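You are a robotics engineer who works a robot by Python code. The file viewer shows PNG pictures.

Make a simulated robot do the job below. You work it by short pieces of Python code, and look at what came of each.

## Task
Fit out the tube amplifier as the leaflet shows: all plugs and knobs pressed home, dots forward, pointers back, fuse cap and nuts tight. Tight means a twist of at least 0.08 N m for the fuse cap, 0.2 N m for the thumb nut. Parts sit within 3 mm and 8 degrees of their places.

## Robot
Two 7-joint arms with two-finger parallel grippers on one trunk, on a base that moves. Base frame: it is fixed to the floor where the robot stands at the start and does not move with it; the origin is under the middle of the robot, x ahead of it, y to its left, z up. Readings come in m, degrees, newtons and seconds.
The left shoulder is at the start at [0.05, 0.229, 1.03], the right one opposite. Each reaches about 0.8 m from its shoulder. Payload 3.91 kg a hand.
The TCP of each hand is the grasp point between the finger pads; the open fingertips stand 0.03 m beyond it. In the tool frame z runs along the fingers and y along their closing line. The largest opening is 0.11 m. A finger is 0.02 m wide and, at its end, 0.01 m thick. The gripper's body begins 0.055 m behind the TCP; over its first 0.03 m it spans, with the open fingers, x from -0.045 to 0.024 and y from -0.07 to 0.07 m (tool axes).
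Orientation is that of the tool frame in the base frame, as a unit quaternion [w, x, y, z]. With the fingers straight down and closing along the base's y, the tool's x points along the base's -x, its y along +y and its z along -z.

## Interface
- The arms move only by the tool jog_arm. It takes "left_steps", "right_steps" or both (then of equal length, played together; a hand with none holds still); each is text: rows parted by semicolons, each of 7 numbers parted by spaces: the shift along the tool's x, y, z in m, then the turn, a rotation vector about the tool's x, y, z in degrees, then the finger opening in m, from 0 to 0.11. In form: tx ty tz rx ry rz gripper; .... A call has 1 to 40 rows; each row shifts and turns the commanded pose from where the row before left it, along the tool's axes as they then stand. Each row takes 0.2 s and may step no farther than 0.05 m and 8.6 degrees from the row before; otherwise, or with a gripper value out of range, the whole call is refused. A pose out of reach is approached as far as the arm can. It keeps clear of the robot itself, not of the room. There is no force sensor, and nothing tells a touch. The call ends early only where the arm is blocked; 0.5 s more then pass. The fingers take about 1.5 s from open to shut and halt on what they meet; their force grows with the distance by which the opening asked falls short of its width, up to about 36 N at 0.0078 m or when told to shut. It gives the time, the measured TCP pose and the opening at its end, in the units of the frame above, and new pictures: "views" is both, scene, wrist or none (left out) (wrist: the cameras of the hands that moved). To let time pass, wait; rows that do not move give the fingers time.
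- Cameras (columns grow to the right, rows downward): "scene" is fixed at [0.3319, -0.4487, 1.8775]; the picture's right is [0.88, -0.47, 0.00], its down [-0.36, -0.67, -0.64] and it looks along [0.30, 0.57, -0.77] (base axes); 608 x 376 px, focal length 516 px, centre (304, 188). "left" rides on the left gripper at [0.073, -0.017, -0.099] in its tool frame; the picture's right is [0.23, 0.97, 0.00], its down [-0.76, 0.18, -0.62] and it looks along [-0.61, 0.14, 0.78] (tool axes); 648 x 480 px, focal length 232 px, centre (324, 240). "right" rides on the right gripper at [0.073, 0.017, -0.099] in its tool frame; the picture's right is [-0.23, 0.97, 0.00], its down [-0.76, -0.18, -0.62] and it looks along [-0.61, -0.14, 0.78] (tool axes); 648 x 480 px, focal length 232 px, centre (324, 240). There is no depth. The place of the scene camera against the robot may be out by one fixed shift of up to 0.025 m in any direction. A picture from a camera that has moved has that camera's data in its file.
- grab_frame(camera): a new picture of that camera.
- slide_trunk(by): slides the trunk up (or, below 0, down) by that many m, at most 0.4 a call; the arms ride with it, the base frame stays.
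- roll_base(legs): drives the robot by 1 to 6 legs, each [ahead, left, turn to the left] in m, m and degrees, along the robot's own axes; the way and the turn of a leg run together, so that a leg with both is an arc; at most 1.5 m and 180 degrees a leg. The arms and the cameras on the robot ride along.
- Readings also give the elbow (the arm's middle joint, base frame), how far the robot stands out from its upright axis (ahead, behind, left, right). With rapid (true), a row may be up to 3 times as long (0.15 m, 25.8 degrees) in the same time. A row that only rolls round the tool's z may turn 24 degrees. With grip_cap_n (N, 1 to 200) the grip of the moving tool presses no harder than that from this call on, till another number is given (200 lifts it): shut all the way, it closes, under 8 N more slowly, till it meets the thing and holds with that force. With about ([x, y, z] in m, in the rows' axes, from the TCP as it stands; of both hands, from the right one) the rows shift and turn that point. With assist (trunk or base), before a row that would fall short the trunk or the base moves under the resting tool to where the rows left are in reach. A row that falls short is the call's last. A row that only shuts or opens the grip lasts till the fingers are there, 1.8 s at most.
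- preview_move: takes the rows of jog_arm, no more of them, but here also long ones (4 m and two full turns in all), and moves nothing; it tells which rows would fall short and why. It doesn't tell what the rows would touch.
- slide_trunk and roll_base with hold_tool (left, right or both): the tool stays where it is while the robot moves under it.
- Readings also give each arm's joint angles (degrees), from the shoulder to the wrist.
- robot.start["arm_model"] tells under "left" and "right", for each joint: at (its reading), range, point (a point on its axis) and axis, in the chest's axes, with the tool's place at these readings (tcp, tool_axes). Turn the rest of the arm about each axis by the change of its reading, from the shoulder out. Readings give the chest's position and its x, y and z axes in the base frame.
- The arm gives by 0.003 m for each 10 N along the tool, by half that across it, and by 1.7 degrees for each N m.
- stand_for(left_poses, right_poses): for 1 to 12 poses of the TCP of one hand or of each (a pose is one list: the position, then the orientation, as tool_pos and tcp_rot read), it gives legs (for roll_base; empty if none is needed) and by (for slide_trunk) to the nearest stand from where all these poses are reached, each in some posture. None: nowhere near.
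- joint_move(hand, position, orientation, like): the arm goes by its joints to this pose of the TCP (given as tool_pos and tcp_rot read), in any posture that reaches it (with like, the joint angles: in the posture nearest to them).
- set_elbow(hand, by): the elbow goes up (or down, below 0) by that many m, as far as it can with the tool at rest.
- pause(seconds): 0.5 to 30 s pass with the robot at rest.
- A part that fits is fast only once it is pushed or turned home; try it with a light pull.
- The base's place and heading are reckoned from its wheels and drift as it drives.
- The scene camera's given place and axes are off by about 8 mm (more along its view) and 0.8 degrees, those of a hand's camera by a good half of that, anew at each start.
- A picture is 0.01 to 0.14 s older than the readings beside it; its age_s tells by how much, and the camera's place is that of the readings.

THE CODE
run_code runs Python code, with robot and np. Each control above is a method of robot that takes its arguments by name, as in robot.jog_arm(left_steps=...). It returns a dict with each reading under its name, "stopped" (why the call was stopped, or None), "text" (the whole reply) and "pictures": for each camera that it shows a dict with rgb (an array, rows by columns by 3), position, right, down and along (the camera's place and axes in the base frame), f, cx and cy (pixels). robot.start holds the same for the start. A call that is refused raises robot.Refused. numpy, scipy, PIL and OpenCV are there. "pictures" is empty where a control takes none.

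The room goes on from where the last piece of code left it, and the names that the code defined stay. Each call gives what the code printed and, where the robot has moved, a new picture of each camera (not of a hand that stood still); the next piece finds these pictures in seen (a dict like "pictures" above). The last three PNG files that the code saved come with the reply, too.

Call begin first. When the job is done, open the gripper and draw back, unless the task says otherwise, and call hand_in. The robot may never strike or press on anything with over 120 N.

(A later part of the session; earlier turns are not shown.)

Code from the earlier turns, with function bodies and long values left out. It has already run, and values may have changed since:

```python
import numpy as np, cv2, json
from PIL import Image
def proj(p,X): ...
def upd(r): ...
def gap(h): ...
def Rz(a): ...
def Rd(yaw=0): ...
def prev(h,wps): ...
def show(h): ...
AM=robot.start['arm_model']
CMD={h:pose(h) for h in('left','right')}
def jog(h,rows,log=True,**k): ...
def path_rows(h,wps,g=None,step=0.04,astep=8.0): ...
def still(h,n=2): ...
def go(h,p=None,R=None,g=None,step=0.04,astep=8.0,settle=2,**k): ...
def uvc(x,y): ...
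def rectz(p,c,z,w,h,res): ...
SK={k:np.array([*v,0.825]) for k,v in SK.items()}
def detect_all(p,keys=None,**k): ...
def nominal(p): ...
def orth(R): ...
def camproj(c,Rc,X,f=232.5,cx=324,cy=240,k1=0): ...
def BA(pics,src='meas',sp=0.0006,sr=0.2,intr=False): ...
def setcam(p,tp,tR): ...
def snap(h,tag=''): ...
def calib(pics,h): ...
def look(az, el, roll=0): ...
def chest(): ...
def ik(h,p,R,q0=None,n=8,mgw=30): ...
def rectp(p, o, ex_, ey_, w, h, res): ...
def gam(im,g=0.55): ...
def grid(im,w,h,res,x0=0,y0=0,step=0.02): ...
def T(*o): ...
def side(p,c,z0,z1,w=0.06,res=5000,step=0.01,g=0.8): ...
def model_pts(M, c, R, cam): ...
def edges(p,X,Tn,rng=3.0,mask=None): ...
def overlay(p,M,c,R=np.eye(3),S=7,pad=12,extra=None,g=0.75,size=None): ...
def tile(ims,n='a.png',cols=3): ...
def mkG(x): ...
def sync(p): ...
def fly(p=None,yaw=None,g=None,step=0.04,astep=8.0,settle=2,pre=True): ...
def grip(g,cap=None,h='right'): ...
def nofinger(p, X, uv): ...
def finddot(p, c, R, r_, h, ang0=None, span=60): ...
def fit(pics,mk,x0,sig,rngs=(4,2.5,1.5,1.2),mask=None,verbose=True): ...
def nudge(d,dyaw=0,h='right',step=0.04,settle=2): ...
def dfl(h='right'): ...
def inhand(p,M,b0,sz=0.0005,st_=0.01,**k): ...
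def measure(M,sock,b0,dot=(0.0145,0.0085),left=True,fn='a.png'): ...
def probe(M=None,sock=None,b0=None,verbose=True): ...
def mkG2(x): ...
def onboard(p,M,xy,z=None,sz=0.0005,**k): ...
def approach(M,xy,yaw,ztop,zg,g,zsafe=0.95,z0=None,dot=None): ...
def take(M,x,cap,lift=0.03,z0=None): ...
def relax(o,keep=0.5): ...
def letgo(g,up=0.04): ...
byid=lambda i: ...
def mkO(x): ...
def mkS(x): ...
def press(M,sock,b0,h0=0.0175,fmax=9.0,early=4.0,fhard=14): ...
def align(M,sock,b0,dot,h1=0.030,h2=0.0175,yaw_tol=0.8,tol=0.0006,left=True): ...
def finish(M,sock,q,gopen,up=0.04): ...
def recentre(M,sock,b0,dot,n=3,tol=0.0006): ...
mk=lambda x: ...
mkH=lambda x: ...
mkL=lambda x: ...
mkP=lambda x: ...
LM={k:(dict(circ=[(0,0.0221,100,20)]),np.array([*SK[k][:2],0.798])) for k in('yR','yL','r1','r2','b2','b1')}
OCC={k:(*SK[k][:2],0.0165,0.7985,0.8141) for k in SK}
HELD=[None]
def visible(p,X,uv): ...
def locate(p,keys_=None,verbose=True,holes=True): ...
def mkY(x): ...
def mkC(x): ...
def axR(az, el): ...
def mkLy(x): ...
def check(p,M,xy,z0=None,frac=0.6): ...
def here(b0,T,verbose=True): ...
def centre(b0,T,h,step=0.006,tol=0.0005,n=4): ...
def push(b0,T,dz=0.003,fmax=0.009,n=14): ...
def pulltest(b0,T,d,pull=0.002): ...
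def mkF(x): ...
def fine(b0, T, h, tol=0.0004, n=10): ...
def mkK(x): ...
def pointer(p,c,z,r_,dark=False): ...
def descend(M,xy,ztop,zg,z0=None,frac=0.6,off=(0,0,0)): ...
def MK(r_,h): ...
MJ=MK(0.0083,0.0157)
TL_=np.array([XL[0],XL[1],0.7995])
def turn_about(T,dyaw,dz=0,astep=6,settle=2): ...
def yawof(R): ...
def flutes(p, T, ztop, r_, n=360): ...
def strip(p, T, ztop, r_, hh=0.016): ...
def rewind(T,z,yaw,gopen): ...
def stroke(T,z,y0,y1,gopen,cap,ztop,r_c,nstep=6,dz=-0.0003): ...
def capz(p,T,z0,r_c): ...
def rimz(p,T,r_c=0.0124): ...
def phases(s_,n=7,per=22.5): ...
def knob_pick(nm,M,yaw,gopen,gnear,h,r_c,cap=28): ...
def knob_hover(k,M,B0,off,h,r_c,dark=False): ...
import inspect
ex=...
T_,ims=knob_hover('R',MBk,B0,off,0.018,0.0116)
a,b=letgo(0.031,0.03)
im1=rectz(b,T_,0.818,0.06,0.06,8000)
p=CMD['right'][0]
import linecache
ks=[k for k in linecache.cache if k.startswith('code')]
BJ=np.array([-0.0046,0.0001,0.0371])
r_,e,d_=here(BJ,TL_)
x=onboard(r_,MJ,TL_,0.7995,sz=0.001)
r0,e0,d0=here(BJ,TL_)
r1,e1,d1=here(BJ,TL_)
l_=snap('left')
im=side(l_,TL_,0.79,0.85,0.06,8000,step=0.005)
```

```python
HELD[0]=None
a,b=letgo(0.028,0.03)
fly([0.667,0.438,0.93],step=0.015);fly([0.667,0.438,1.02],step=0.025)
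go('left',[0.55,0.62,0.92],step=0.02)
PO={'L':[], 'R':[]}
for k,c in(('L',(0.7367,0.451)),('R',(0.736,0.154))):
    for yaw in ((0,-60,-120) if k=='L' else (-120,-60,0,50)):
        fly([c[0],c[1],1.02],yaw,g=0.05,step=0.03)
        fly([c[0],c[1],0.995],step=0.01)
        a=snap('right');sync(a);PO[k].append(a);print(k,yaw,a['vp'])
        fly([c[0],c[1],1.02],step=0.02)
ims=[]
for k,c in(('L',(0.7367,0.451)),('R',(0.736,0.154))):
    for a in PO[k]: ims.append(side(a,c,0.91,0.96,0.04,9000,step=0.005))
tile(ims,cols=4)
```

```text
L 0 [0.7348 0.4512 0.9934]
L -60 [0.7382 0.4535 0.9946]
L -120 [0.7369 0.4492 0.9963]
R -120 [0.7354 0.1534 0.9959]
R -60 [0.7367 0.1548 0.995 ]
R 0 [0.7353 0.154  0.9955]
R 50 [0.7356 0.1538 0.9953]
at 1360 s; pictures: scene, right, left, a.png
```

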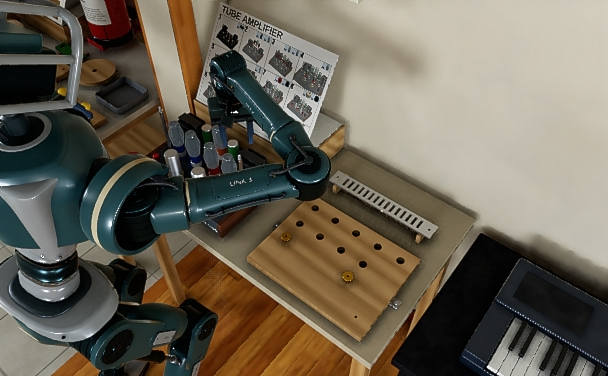

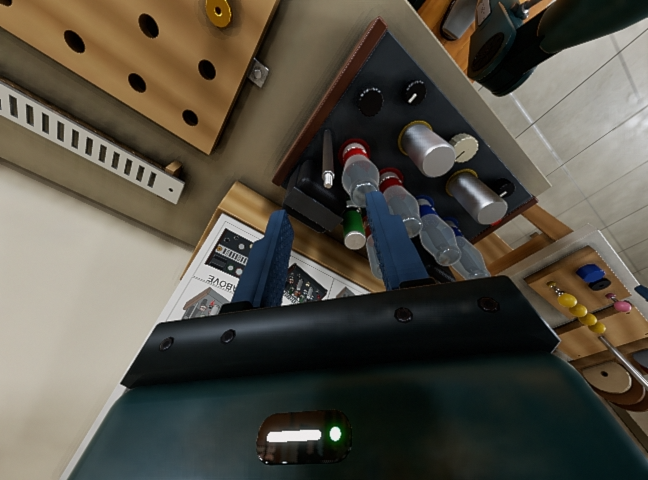

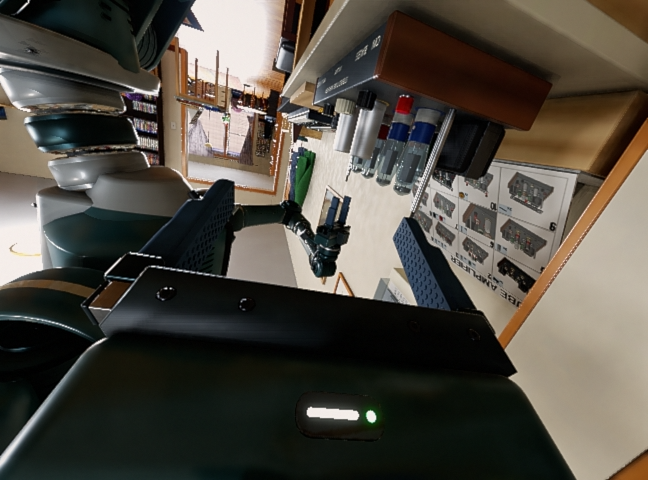

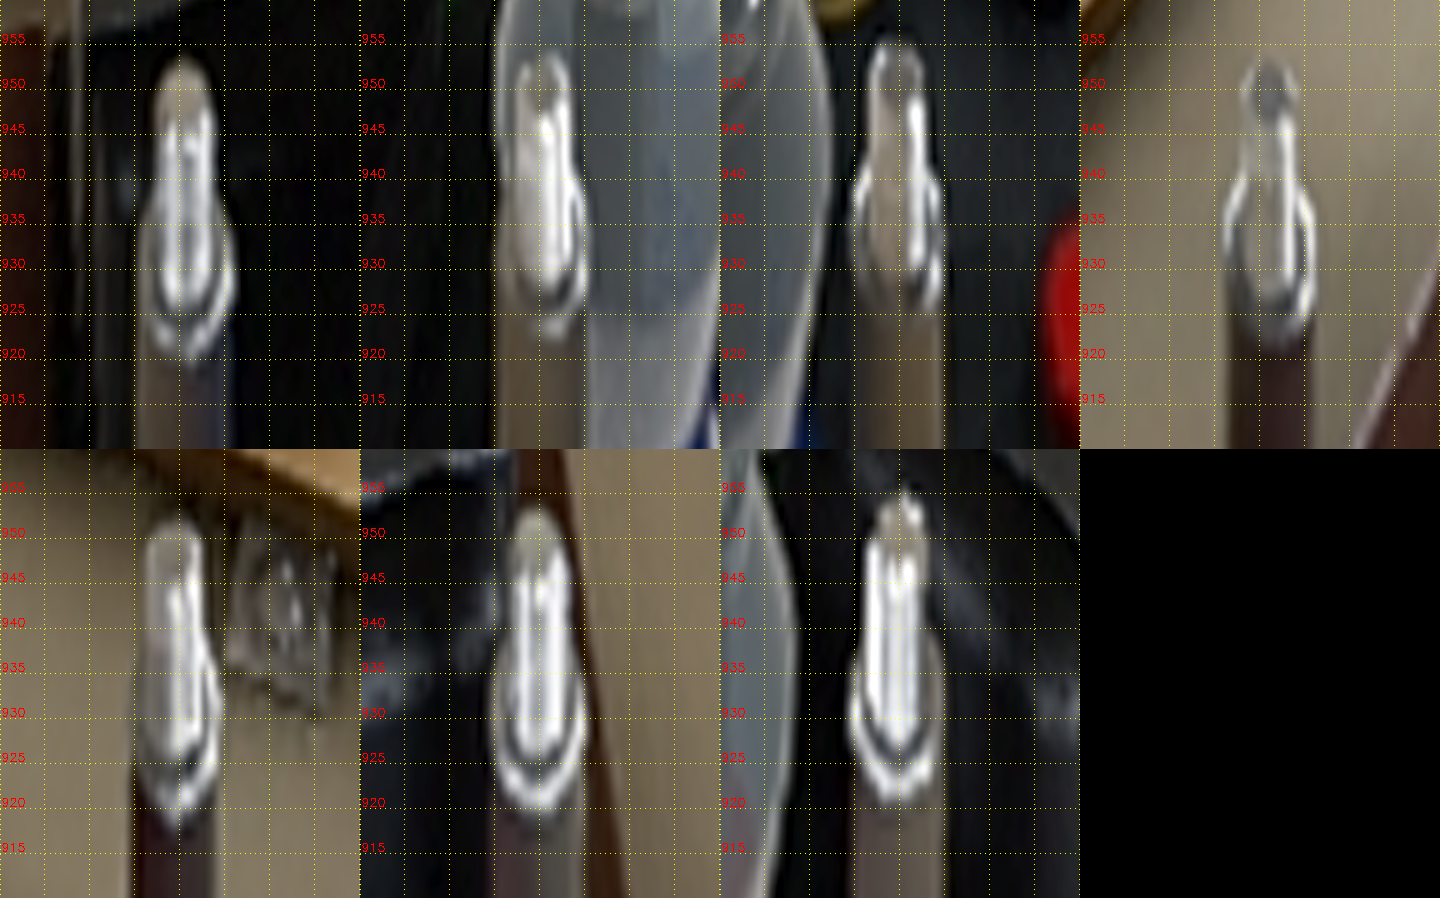

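```python
def mkP(x): # x: d,l,z shoulder, stud h, r post, r stud
    return dict(sil=[(-0.12,x[4],-0.003,x[4],20),(0.010,x[5],x[3]-0.001,x[5],5)],circ=[(x[3],x[5]-0.0004,60,7,180),(0.0,x[4],70,9)]),np.array(x[:3]),np.eye(3)
XS={};ims=[]
for k,c in(('L',(0.7367,0.451)),('R',(0.736,0.154))):
    XS[k]=x=fit(PO[k],mkP,[c[0],c[1],0.9315,0.017,0.005,0.003],[.002,.002,.002,.002,.0003,.0003],mask=nofinger,rngs=(2.5,1.5,1.0))
    print(k,(x*1000).round(2))
    M_=mkP(x)[0];M2=dict(sil=[(-0.02,x[4],-0.003,x[4],5),M_['sil'][1]],circ=M_['circ'])
    ims+=[overlay(p,M2,x[:3],size=400,pad=6,g=0.7) for p in PO[k]]
tile(ims,cols=4)
print(np.linalg.norm(XS['L'][:2]-XS['R'][:2]),(XS['L'][:2]+XS['R'][:2])/2)
print({k:v.round(4) for k,v in SK.items()})
```

```text
fit [0.7365 0.4505 0.9313 0.0176 0.0051 0.003 ] sd [0.0001 0.0001 0.0005 0.0007 0.0001 0.0001] n 191 / 198 mad 0.16
L [736.52 450.47 931.3   17.57   5.1    3.01]
fit [0.7361 0.1544 0.9311 0.0169 0.0051 0.0033] sd [0.0001 0.0001 0.0004 0.0006 0.0001 0.0001] n 221 / 264 mad 0.24
R [736.13 154.42 931.09  16.9    5.14   3.3 ]
0.29604224259455736 [0.7363 0.3024]
{'yR': array([0.672 , 0.2505, 0.8141]), 'yL': array([0.6723, 0.3545, 0.8141]), 'r1': array([0.7359, 0.2004, 0.8141]), 'r2': array([0.736 , 0.2664, 0.8141]), 'b2': array([0.7362, 0.3383, 0.8141]), 'b1': array([0.7363, 0.4043, 0.8141]), 'gR': array([0.8039, 0.2522, 0.8141]), 'o': array([0.804 , 0.3022, 0.8141]), 'gL': array([0.8041, 0.3522, 0.8141])}
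at 1360 s; pictures: a.png
```

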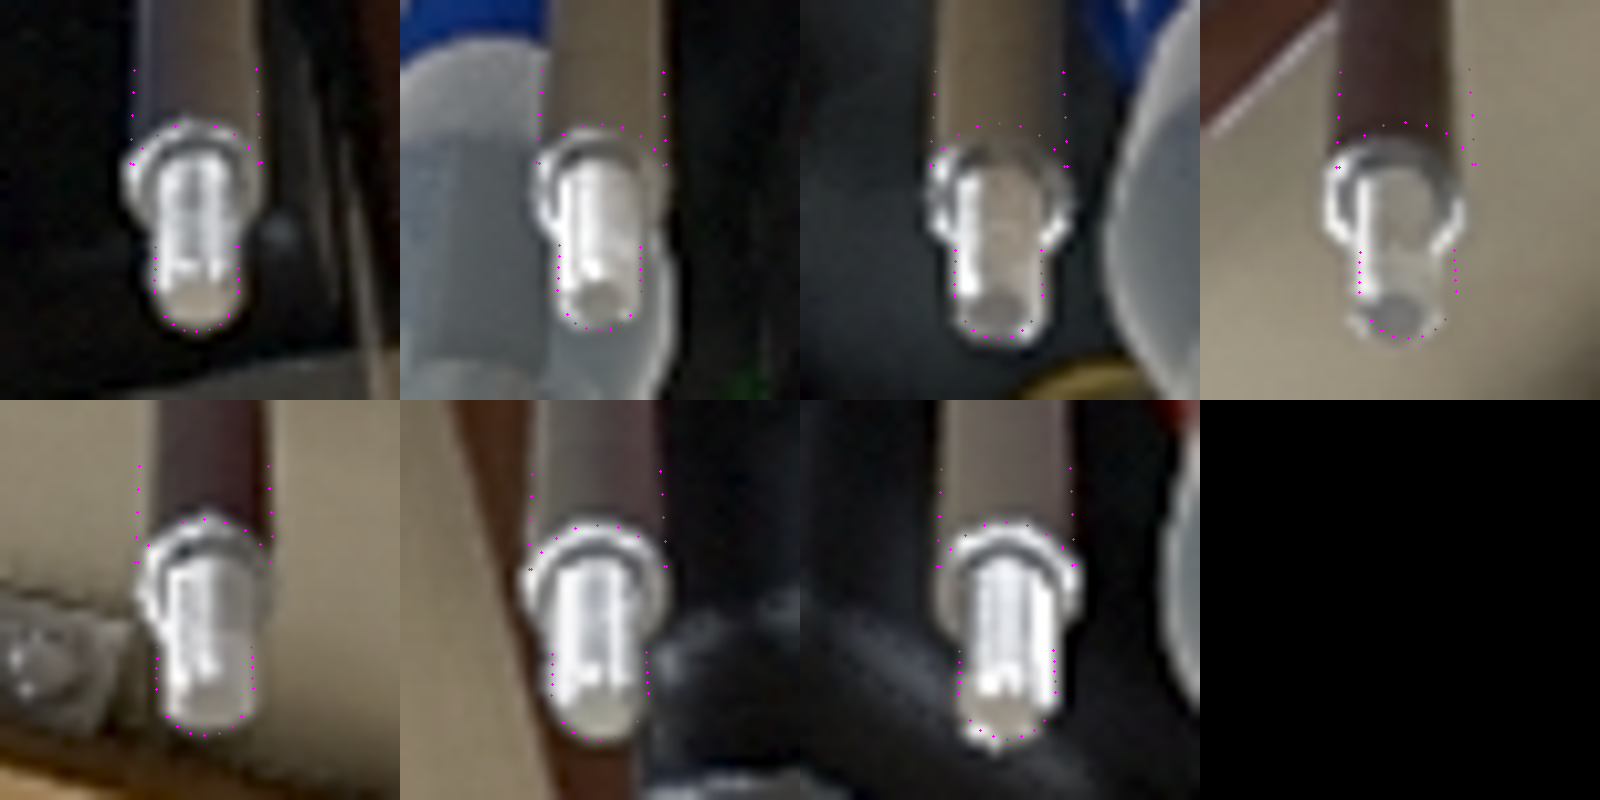

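```python
fly([0.75,0.0,1.02],-30,step=0.03)
GP=[]
for p,yaw in (([0.86,-0.03,0.90],-10),([0.88,-0.15,0.90],-20),([0.86,-0.26,0.90],-30)):
    try:
        fly(p,yaw,g=0.07,step=0.025);a=snap('right');sync(a);GP.append(a);show('right')
    except RuntimeError as ex_: print(ex_)
tile([gam(rectz(a,[0.95,-0.155],0.775,0.42,0.16,3500),0.8) for a in GP],cols=1)
```

```text
right [ 0.86   -0.0286  0.9   ] z [-0.0036 -0.0052 -1.    ] x [-0.9854  0.1705  0.0027] gap 0.0698 J [78.8, 60.3, -83.8, 85.7, -95.6, 86.3, -136.8]
right [ 0.88   -0.1491  0.8991] z [ 0.0003  0.0063 -1.    ] x [-0.9415  0.337   0.0018] gap 0.0698 J [77.9, 64.0, -81.6, 67.6, -93.6, 85.6, -149.1]
right [ 0.8589 -0.2603  0.901 ] z [ 0.0027 -0.0036 -1.    ] x [-0.8629  0.5053 -0.0041] gap 0.0698 J [76.9, 68.1, -80.0, 53.1, -92.8, 85.2, -157.2]
at 1368 s; pictures: scene, right, a.png
```

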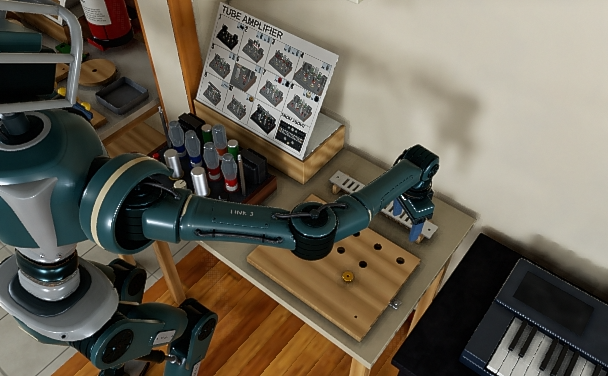

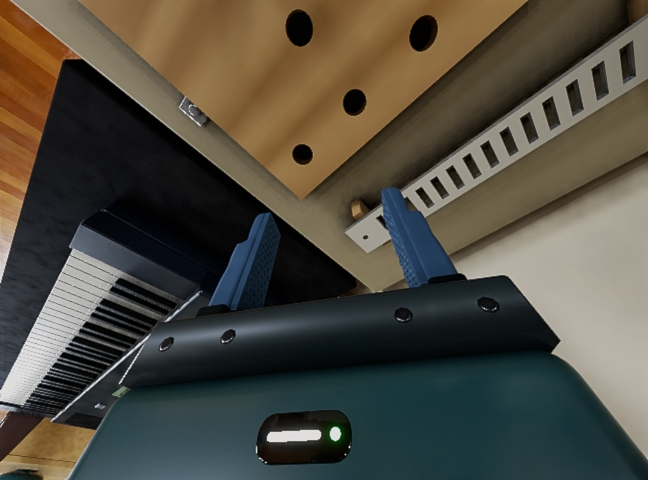

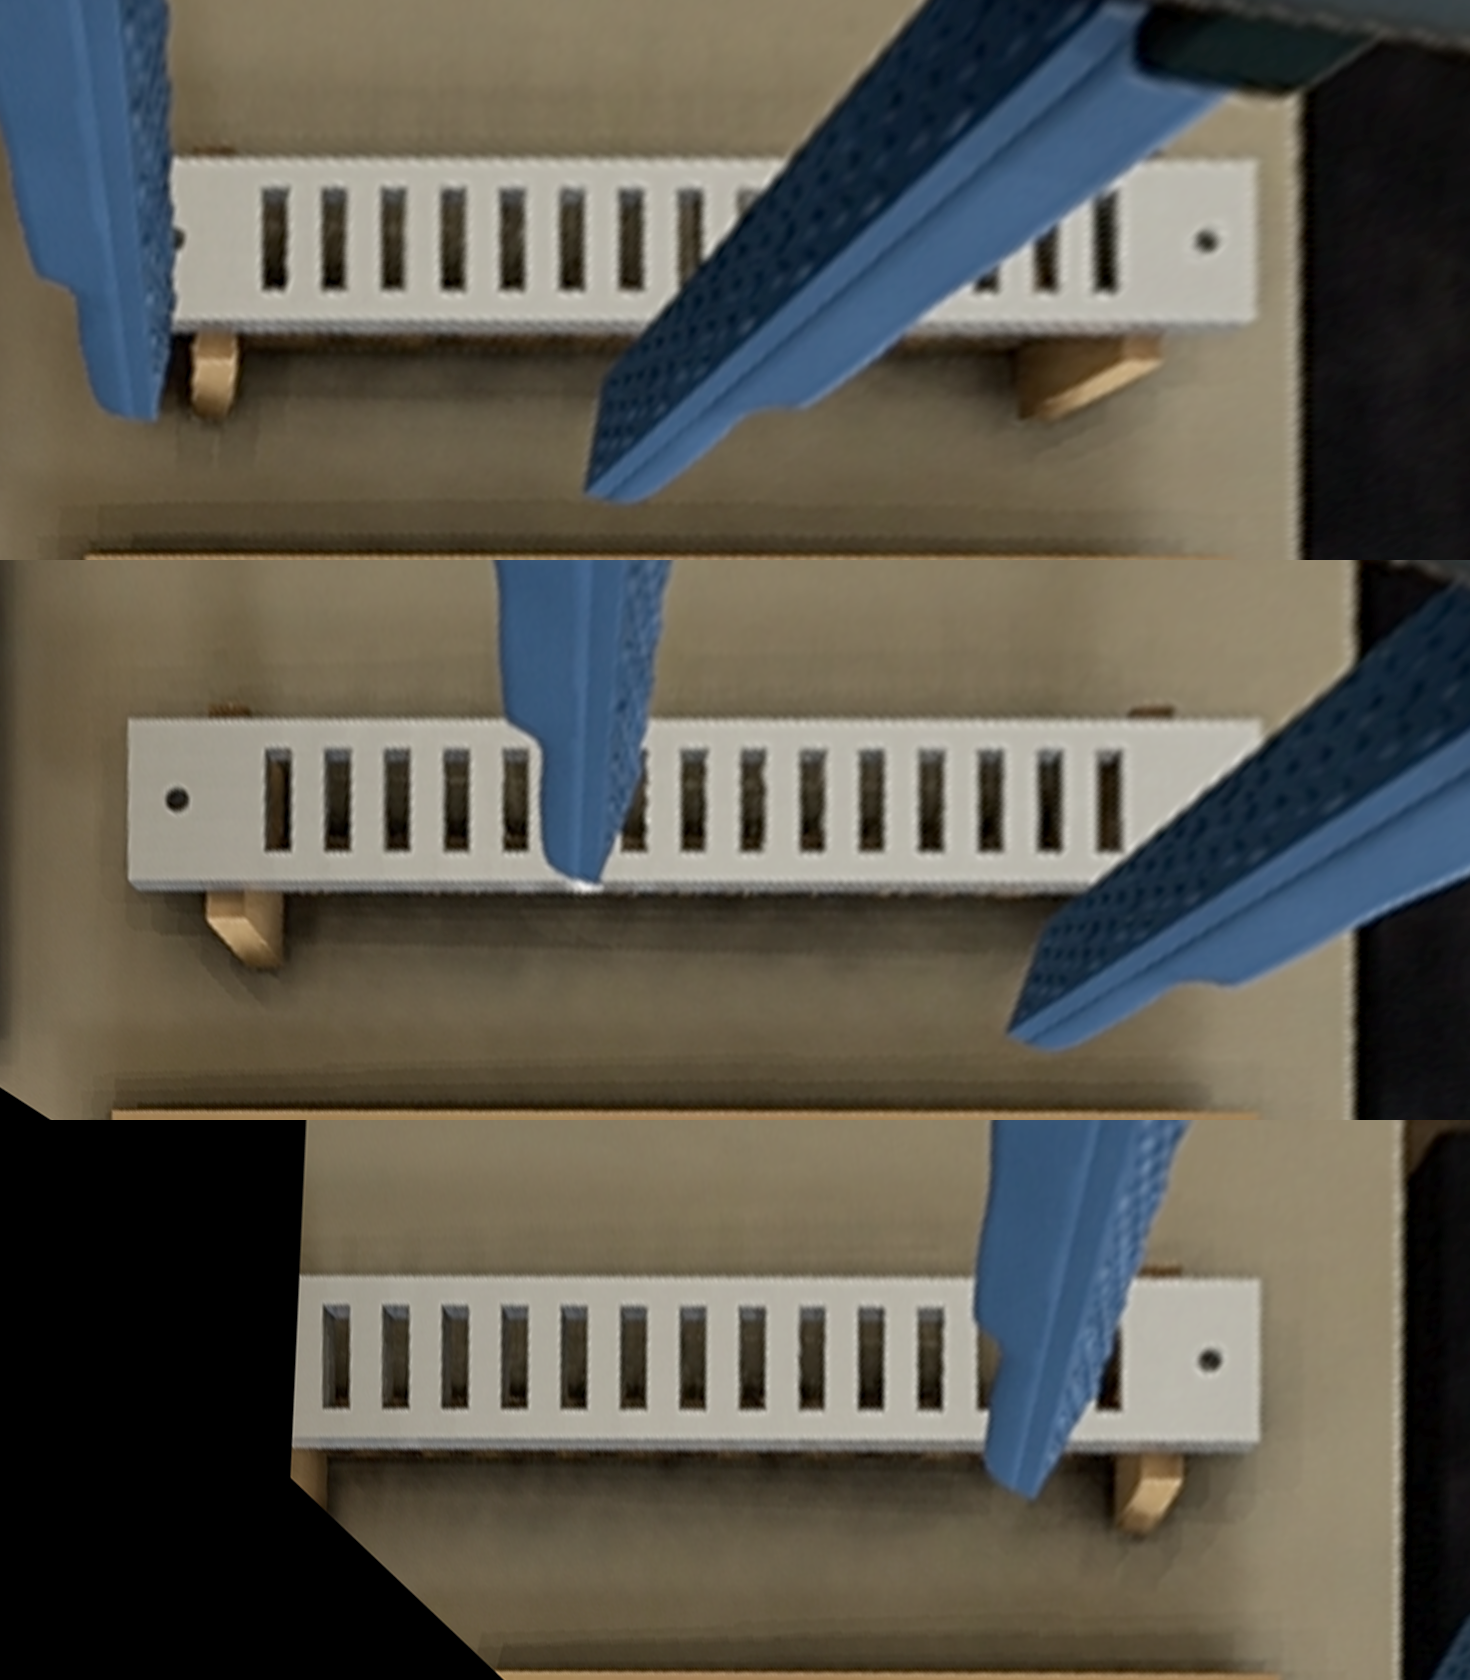

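```python
_mp0=model_pts if '_mp0' not in globals() else _mp0
def model_pts(M,c,R,cam):
    if 'guard' not in M: return _mp0(M,c,R,cam)
    W,L,t,hs,hr,sp,sw,sl=M['guard'];C=R.T@(cam-c);P=[];Tn=[];ID=[]
    for s in(1,-1):
        z=-t if s*C[0]>W/2 else 0
        for y in np.linspace(-0.155,0.155,63): P.append([s*W/2,y,z if not 0.122<abs(y)<0.142 else np.nan]);Tn.append([0,1,0]);ID.append(0)
        z=-t if s*C[1]>L/2 else 0
        for x in np.linspace(-0.02,0.02,9): P.append([x,s*L/2,z]);Tn.append([1,0,0]);ID.append(1)
        for a in np.arange(12)*np.pi/6: P.append([hr*np.cos(a),s*hs/2+hr*np.sin(a),0]);Tn.append([-np.sin(a),np.cos(a),0]);ID.append(2)
    for k in range(-7,8):
        for s in(1,-1):
            for x in(-0.009,0,0.009): P.append([x,k*sp+s*sw/2,0]);Tn.append([1,0,0]);ID.append(3)
            P.append([s*sl/2,k*sp,0]);Tn.append([0,1,0]);ID.append(4)
    return c+np.array(P)@R.T,np.array(Tn,float)@R.T,np.array(ID)
def mkG(x): return dict(guard=tuple(x[4:12])),np.array(x[:3]),Rz(x[3])
def ovG(p,m,S=3,box=None,g=0.8):
    X,_,_=model_pts(*m,p['position']);uv=proj(p,X);ok=np.isfinite(uv).all(1);ok&=(X-p['position'])@p['along']>0.02;uv=uv[ok]
    x0,y0,x1,y1=box or (0,0,648,480)
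    im=np.array(Image.fromarray(gam(p['rgb'],g)).crop((x0,y0,x1,y1)).resize((int((x1-x0)*S),int((y1-y0)*S)),Image.BICUBIC))
    for u in uv:
        if abs(u).max()<2000: cv2.circle(im,tuple(((u-[x0,y0])*S).round().astype(int).tolist()),1,(255,0,255),-1)
    return im
xg=fit(GP,mkG,[0.9615,-0.1433,0.774,-0.1,0.046,0.324,0.004,0.296,0.0035,0.017,0.007,0.030],[.002,.002,.002,.3,.001,.002,.001,.001,.0005,.0002,.0005,.001],mask=nofinger,rngs=(2.5,1.5,1.2))
print((xg*1000).round(2))
tile([ovG(GP[1],mkG(xg),3,(150,100,648,300)),gam(rectz(GP[1],[1.0,-0.155],0.73,0.6,0.25,2400),0.8)],cols=1)
print(prev('right',[(np.array([0.92,-0.143,0.90]),Rd(-90)),(np.array([0.9615,-0.143,0.88]),Rd(-90)),(np.array([0.9615,-0.143,0.785]),Rd(-90))]))
```

```text
fit [ 0.9618 -0.143   0.7745 -0.0913  0.0466  0.3235  0.0049  0.2955  0.0032  0.017   0.0075  0.0294] sd [0.0002 0.0001 0.0002 0.0445 0.0003 0.0004 0.0004 0.0004 0.0002 0.     0.0001 0.0003] n 581 / 864 mad 0.20
[ 961.81 -142.96  774.48  -91.27   46.58  323.51    4.92  295.46    3.16   17.02    7.47   29.37]
right hand would fall short: row 3 (row 3: the arm is stretched; short by 0.036 m and 0.0 degrees; the last pose is in reach with the trunk moved by -0.05 m; with assist the robot looks for a place from which the rows are in reach)
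at 1368 s; pictures: scene, a.png
```

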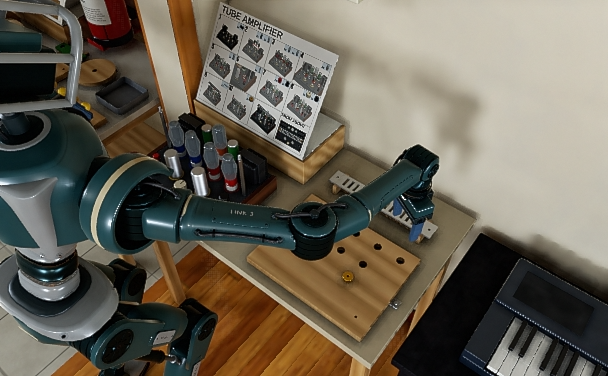

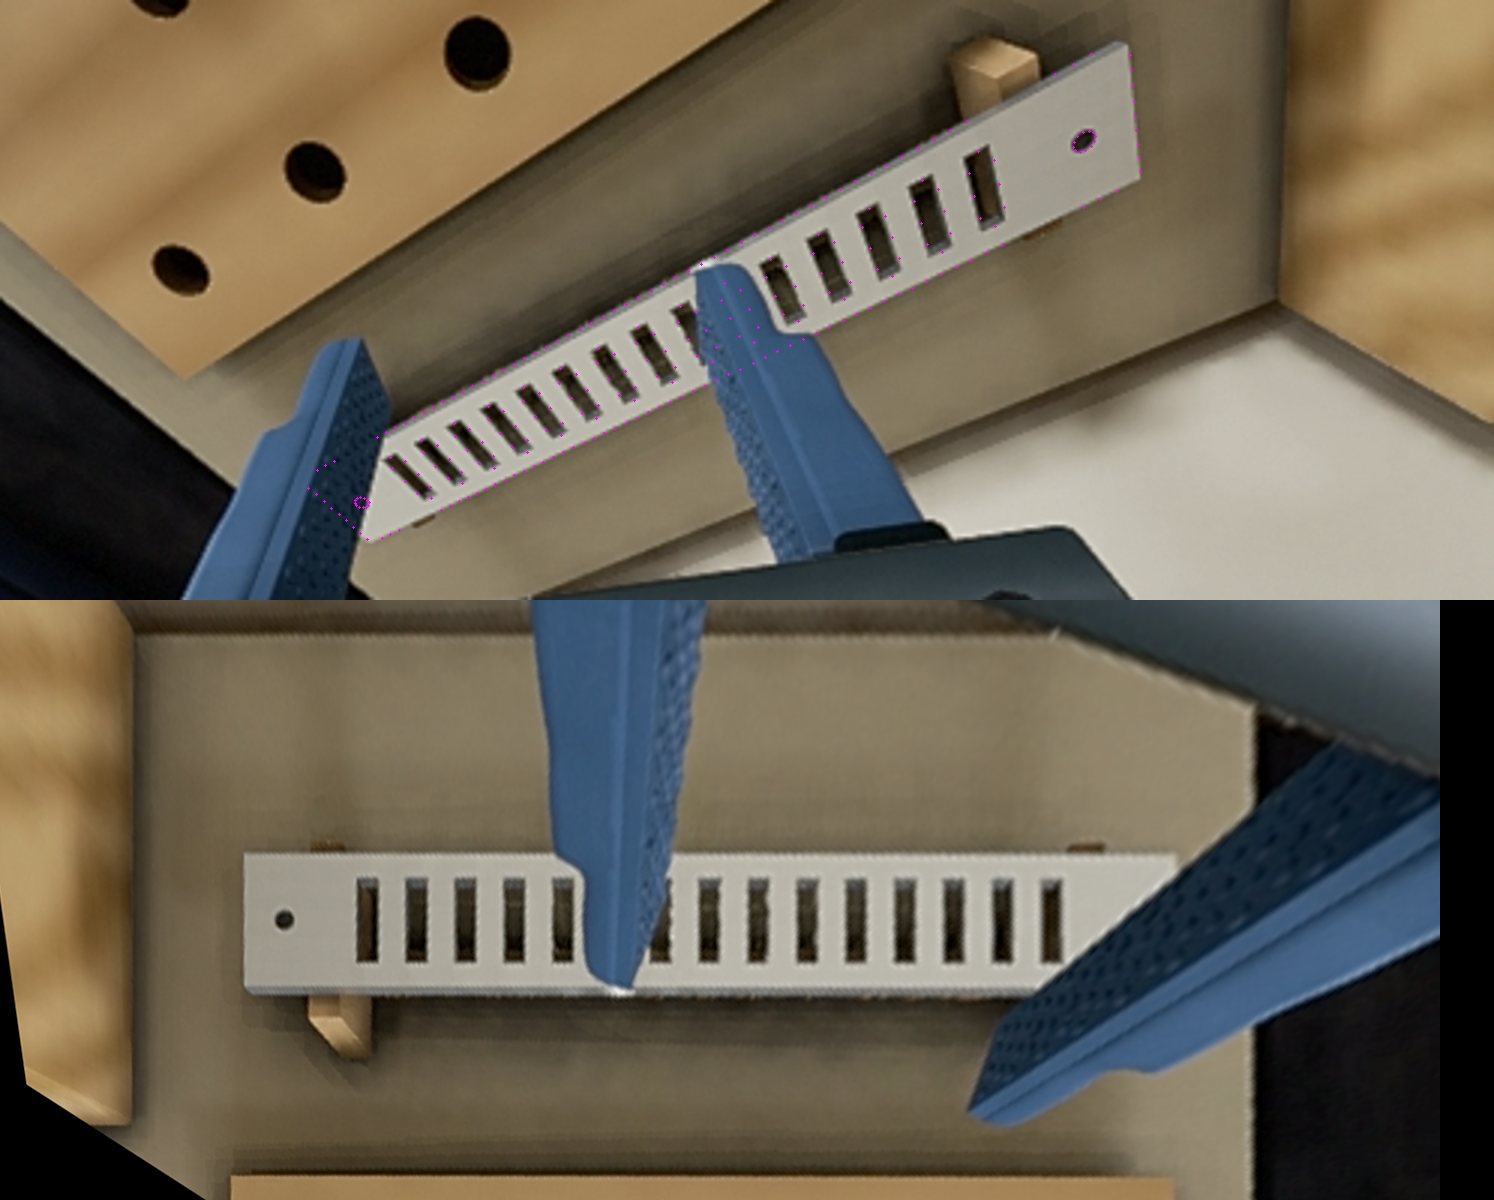

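```python
r=robot.pause(seconds=0.5);print(r['text'])
print(robot.start['text'][:1500])
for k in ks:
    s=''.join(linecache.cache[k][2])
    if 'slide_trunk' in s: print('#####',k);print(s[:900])
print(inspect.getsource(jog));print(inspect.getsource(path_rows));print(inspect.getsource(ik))
```

```text
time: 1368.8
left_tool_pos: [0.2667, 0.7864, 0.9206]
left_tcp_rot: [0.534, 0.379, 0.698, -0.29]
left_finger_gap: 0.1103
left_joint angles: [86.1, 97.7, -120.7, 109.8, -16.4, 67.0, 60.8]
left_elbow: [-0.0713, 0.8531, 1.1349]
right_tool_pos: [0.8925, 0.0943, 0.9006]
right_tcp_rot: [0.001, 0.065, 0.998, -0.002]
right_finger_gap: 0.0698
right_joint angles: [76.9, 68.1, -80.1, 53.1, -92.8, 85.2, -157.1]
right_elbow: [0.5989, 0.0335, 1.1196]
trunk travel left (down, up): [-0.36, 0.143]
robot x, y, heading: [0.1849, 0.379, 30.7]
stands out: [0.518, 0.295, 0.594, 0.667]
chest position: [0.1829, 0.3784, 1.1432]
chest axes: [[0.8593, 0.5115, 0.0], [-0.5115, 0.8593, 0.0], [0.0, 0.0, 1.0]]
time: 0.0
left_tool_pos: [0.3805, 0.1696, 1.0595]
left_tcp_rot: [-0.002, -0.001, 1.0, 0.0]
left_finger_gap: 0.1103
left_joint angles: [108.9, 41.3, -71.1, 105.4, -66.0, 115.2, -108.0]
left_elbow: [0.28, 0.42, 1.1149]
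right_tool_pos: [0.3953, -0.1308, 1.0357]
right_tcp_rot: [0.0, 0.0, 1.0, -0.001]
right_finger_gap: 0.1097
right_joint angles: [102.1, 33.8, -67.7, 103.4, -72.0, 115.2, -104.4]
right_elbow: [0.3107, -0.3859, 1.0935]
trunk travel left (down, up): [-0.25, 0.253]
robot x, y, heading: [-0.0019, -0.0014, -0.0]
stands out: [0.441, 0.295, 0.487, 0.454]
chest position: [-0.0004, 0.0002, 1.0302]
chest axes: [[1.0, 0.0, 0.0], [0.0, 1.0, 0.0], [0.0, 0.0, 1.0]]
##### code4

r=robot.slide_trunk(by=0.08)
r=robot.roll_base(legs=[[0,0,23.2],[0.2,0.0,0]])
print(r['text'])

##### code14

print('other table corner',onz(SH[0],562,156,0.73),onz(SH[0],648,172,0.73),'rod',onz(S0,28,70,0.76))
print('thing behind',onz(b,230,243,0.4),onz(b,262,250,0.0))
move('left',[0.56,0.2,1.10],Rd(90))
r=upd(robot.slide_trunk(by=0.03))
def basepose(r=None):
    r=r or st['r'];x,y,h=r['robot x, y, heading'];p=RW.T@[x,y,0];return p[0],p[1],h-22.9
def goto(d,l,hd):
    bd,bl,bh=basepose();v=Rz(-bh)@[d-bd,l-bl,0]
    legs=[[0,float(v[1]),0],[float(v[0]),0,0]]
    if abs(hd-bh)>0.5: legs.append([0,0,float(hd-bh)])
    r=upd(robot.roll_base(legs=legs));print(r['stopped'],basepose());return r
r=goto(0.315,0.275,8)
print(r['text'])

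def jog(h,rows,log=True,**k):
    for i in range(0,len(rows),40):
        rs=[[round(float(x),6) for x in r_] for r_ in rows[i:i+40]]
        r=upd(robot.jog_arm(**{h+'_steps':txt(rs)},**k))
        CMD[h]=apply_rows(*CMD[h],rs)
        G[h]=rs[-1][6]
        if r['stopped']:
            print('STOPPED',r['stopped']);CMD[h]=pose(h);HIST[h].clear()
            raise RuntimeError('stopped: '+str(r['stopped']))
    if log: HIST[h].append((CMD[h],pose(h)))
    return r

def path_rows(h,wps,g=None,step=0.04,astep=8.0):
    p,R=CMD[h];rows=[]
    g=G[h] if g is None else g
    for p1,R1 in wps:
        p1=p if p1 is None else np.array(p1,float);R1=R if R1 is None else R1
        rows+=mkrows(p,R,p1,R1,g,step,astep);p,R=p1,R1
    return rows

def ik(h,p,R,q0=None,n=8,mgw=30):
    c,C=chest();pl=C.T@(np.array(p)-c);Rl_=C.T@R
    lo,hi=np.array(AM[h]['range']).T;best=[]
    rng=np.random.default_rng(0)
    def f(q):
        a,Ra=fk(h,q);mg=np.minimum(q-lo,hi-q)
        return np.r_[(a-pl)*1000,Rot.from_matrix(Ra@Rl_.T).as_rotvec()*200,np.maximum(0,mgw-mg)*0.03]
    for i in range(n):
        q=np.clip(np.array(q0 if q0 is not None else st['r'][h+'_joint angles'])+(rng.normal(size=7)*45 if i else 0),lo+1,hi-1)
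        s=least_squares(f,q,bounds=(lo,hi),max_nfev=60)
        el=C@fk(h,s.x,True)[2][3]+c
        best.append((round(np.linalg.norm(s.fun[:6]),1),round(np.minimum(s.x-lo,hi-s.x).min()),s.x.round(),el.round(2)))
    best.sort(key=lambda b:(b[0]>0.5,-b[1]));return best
at 1369 s; pictures: scene
```

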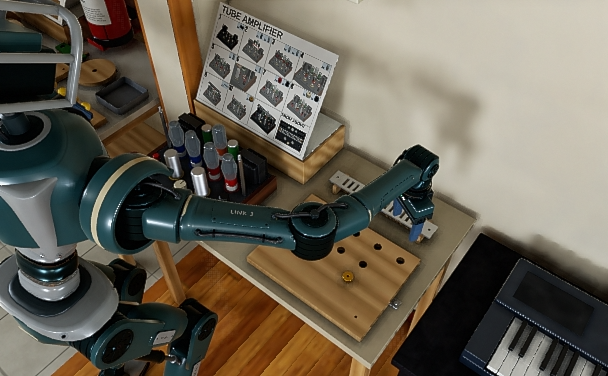

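```python
for dz in(0,0.05,0.08,0.11,0.14):
    print(dz,ik('right',np.array([0.9618,-0.143,0.79+dz]),Rd(-90),q0=[77,66,-80,40,-92,85,-60],n=2)[0])
print(AM['right']['range'])
```

```text
0 (np.float64(7.6), 6, array([  72.,   30.,  -84.,    8.,  -89.,   73., -105.]), array([ 0.68, -0.04,  1.06]))
0.05 (np.float64(0.1), 12, array([  78.,   34.,  -93.,   14.,  -83.,   78., -102.]), array([ 0.68, -0.06,  1.09]))
0.08 (np.float64(0.0), 21, array([ 81.,  39., -89.,  23., -88.,  82., -98.]), array([ 0.67, -0.08,  1.1 ]))
0.11 (np.float64(0.0), 25, array([ 84.,  41., -89.,  27., -89.,  85., -96.]), array([ 0.67, -0.09,  1.12]))
0.14 (np.float64(0.0), 27, array([  91.,   42., -103.,   29.,  -79.,   85.,  -95.]), array([ 0.67, -0.1 ,  1.14]))
[[-66.0, 170.0], [-23.0, 147.0], [-147.0, 147.0], [2.0, 144.0], [-164.0, 164.0], [-115.0, 115.0], [-172.0, 172.0]]
at 1369 s; pictures: none, as the robot has not moved
```

```python
go('left',[0.55,0.62,1.03],step=0.025)
fly([0.84,-0.15,1.02],-90,step=0.025)
r=upd(robot.slide_trunk(by=-0.11));print(r['stopped'],r['chest position'],r['chest axes'],r['stands out'],r['robot x, y, heading'])
for h in('left','right'):
    a=snap(h);print(h,a['vp'],CMD[h][0]);sync(a)
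fly([0.9618,-0.143,0.88],-90,g=0.075,step=0.02);show('right')
a=snap('right');sync(a);GP.append(a)
GD=(0.0462,0.324,0.0045,0.296,0.0034,0.017,0.0074,0.0296);MG=dict(guard=GD)
def mkG4(x): return MG,np.array(x[:3]),Rz(x[3])
x4=fit([a],mkG4,xg[:4],[.002,.002,.002,.3],mask=nofinger,rngs=(2.5,1.5,1.2))
tile([ovG(a,mkG4(x4),4,(200,0,450,310))])
```

```text
None [0.1832, 0.3785, 1.0301] [[0.8593, 0.5115, 0.0], [-0.5115, 0.8593, 0.0], [0.0, 0.0, 1.0]] [0.519, 0.295, 0.586, 0.573] [0.1849, 0.379, 30.7]
left [0.5507 0.6207 0.9192] [0.55 0.62 1.03]
right [ 0.8408 -0.1504  0.9104] [ 0.84 -0.15  1.02]
right [ 0.9605 -0.1421  0.8818] z [-0.0005  0.0044 -1.    ] x [0.001  1.     0.0044] gap 0.0745 J [92.1, 41.6, -81.7, 29.1, -97.6, 96.3, -94.9]
fit [ 0.9622 -0.1428  0.7751 -0.1617] sd [0.0001 0.0001 0.0002 0.0455] n 233 / 288 mad 0.07
at 1376 s; pictures: scene, right, a.png
```

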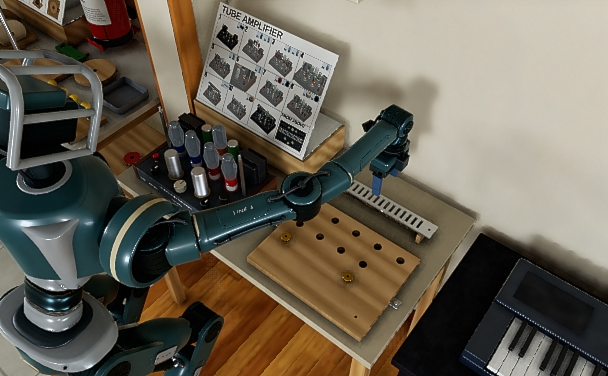

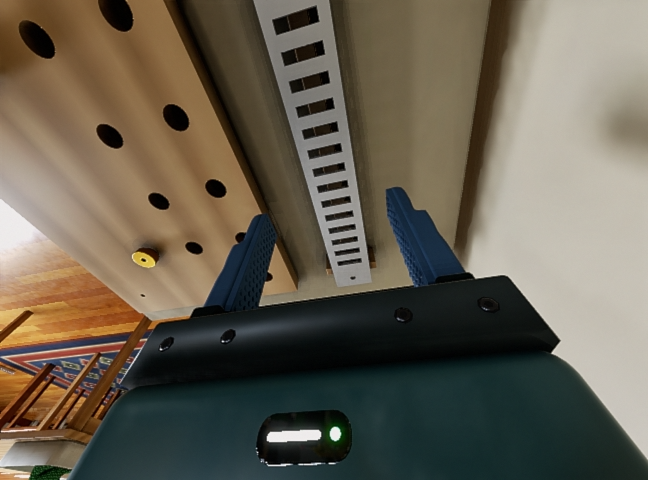

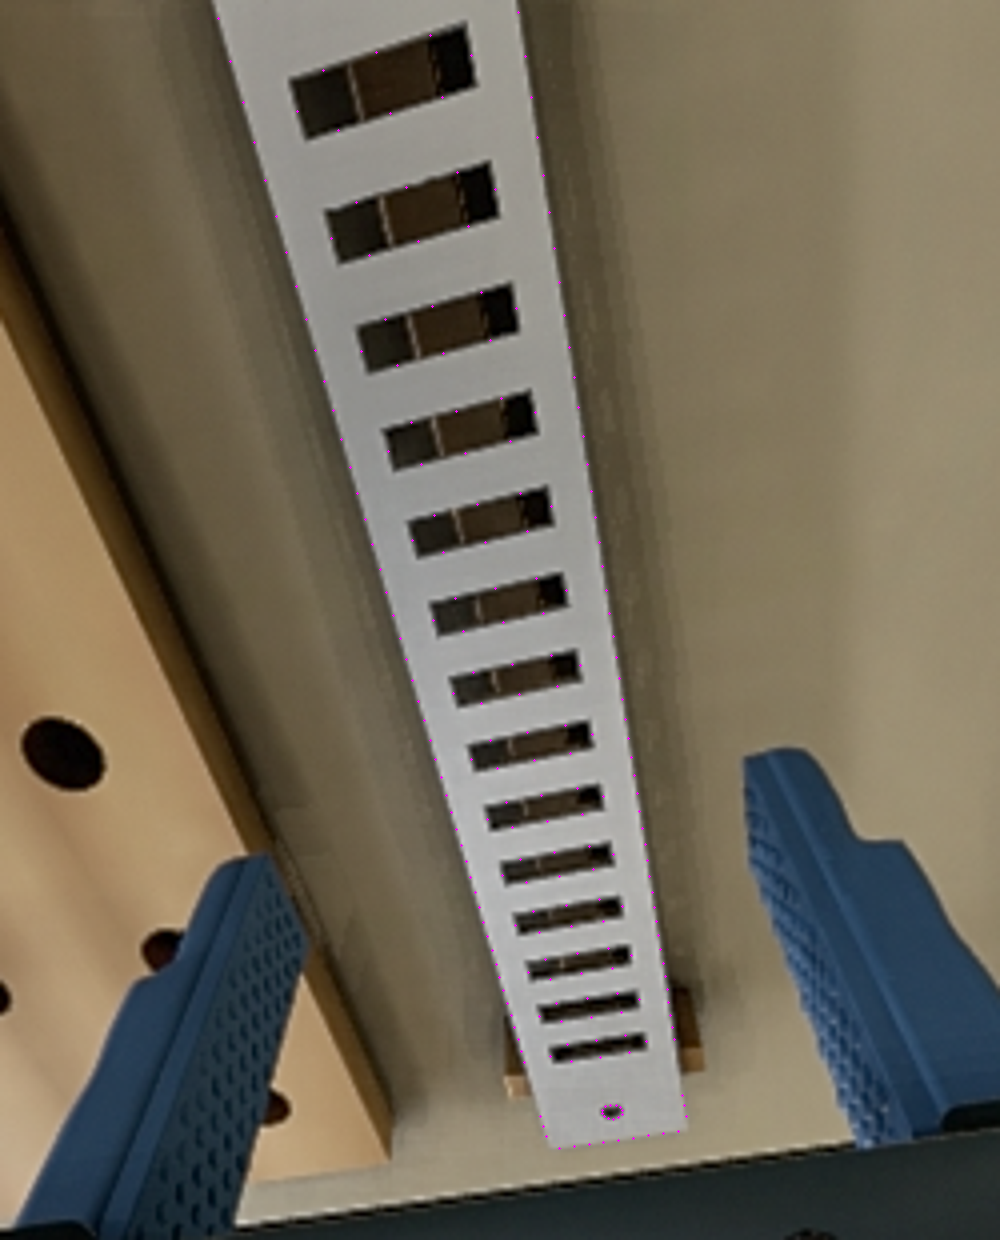

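```python
def gfit(a,x0,v=True): return fit([a],mkG4,x0,[.002,.002,.002,.3],mask=nofinger,rngs=(2.5,1.5,1.2),verbose=v)
fly([x4[0],x4[1],0.82],-90+x4[3],g=0.068,step=0.01)
a=snap('right');sync(a);x4=gfit(a,x4);print(a['vp'])
fly([x4[0],x4[1],x4[2]-0.002+0.020],-90+x4[3],step=0.005)
for it in range(4):
    a=snap('right');sync(a);x4=gfit(a,x4);e=x4[:3]+[0,0,0.018]-a['vp'];print('off',(e*1000).round(2),'yaw',yawof(a['vR'])+90-x4[3],'tilt',np.degrees(a['vR'][:2,2]))
    if np.linalg.norm(e[:2])<0.0007 and abs(e[2])<0.0015: break
    nudge(0.8*e,step=0.003)
tile([ovG(a,mkG4(x4),3,(180,0,470,310))])
```

```text
fit [ 0.962  -0.1428  0.7746 -0.0422] sd [0.0001 0.0001 0.0002 0.0534] n 161 / 288 mad 0.09
[ 0.9631 -0.1427  0.8189]
fit [ 0.9617 -0.1432  0.7747 -0.1022] sd [0.0001 0.0001 0.0001 0.0587] n 132 / 288 mad 0.11
off [ 0.05 -0.16 -0.02] yaw -0.3373969444205174 tilt [ 0.0873 -0.1889]
at 1380 s; pictures: scene, right, a.png
```

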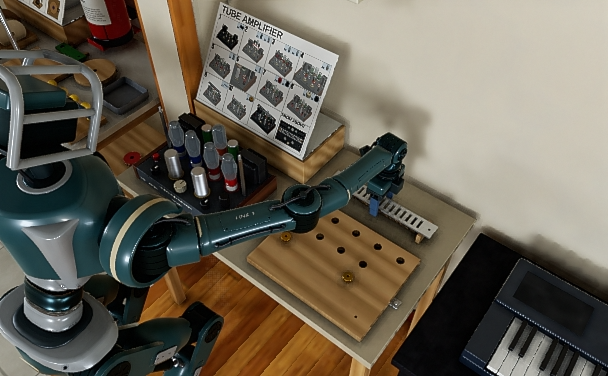

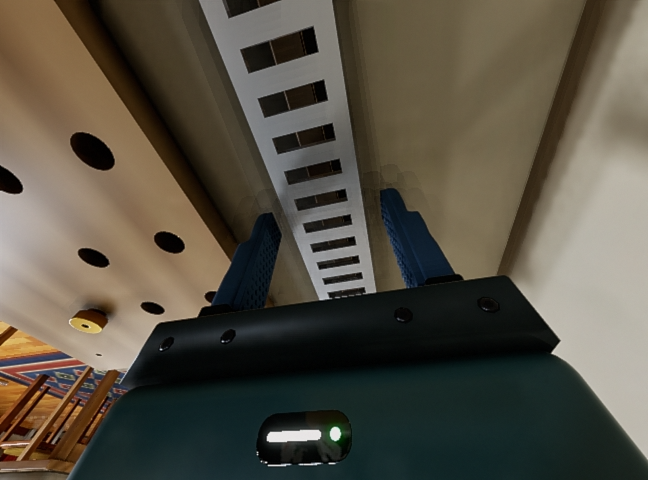

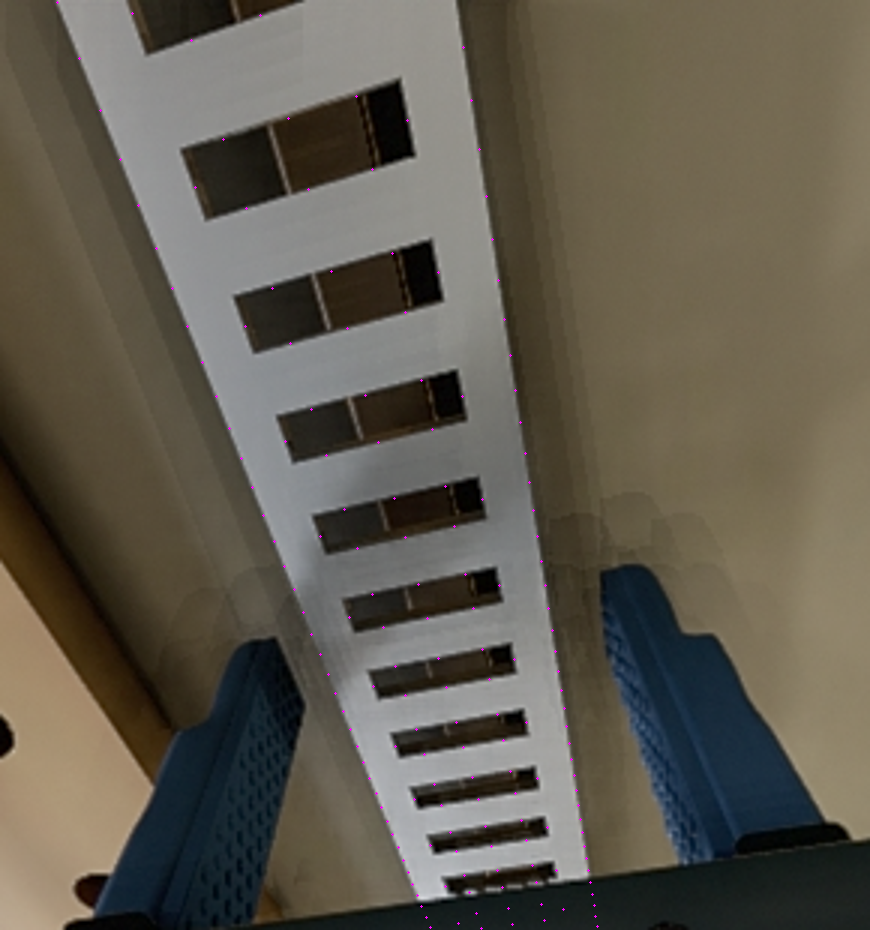

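```python
RG0=Rd(-90).T   # guard axes in the tool frame
def mkH(p): return lambda x:(MG,p['vp']+p['vR']@x[:3],p['vR']@RG0@ex(np.radians(x[3:6])))
def ghand(p,x0,v=True): return fit([p],mkH(p),x0,[.002,.002,.002,2,2,1],mask=nofinger,rngs=(3,1.5,1.2),verbose=v)
print(RG0)
grip(0.054);print('gap',grip(0.0,200));jog('right',still('right',3))
a=snap('right');GH=ghand(a,[0,0,0.018,0,0,0]);print(dfl())
nudge([0,0,0.005],step=0.002);print(dfl())
a=snap('right');GH=ghand(a,GH)
nudge([0,0,0.025],step=0.005);print(dfl(),gap('right'))
a=snap('right');GH=ghand(a,GH)
upd(robot.pause(seconds=2.0))
a=snap('right');GH=ghand(a,GH);print((GH*[1000,1000,1000,1,1,1]).round(2))
tile([ovG(a,mkH(a)(GH),3,(180,0,470,310))])
```

```text
[[-0.  1.  0.]
 [ 1.  0.  0.]
 [ 0.  0. -1.]]
gap 0.0456
fit [-0.0002 -0.0001  0.018   0.2695  0.3719  0.2215] sd [0.0001 0.0001 0.0002 0.1953 0.7782 0.0736] n 116 / 288 mad 0.12
(array([ 0.5, -0.6, -0.2]), array([-0.  , -0.04, -0.03]))
(array([ 0.1, -1.9,  0.2]), array([-0.  , -0.04, -0.03]))
fit [-0.0002 -0.0001  0.0181  0.2558  0.4298  0.2252] sd [0.0001 0.0001 0.0002 0.1959 0.7852 0.0743] n 116 / 288 mad 0.15
(array([-0.8, -1.6, -0. ]), array([-0.  , -0.04, -0.03])) 0.0456
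fit [-0.0002 -0.0001  0.0181  0.264   0.3876  0.2261] sd [0.0001 0.0001 0.0002 0.1979 0.796  0.0748] n 112 / 288 mad 0.11
fit [-0.0002 -0.0001  0.0181  0.2606  0.4424  0.2256] sd [0.0001 0.0001 0.0002 0.1957 0.7919 0.0749] n 112 / 288 mad 0.10
[-0.23 -0.08 18.14  0.26  0.44  0.23]
at 1389 s; pictures: scene, right, a.png
```

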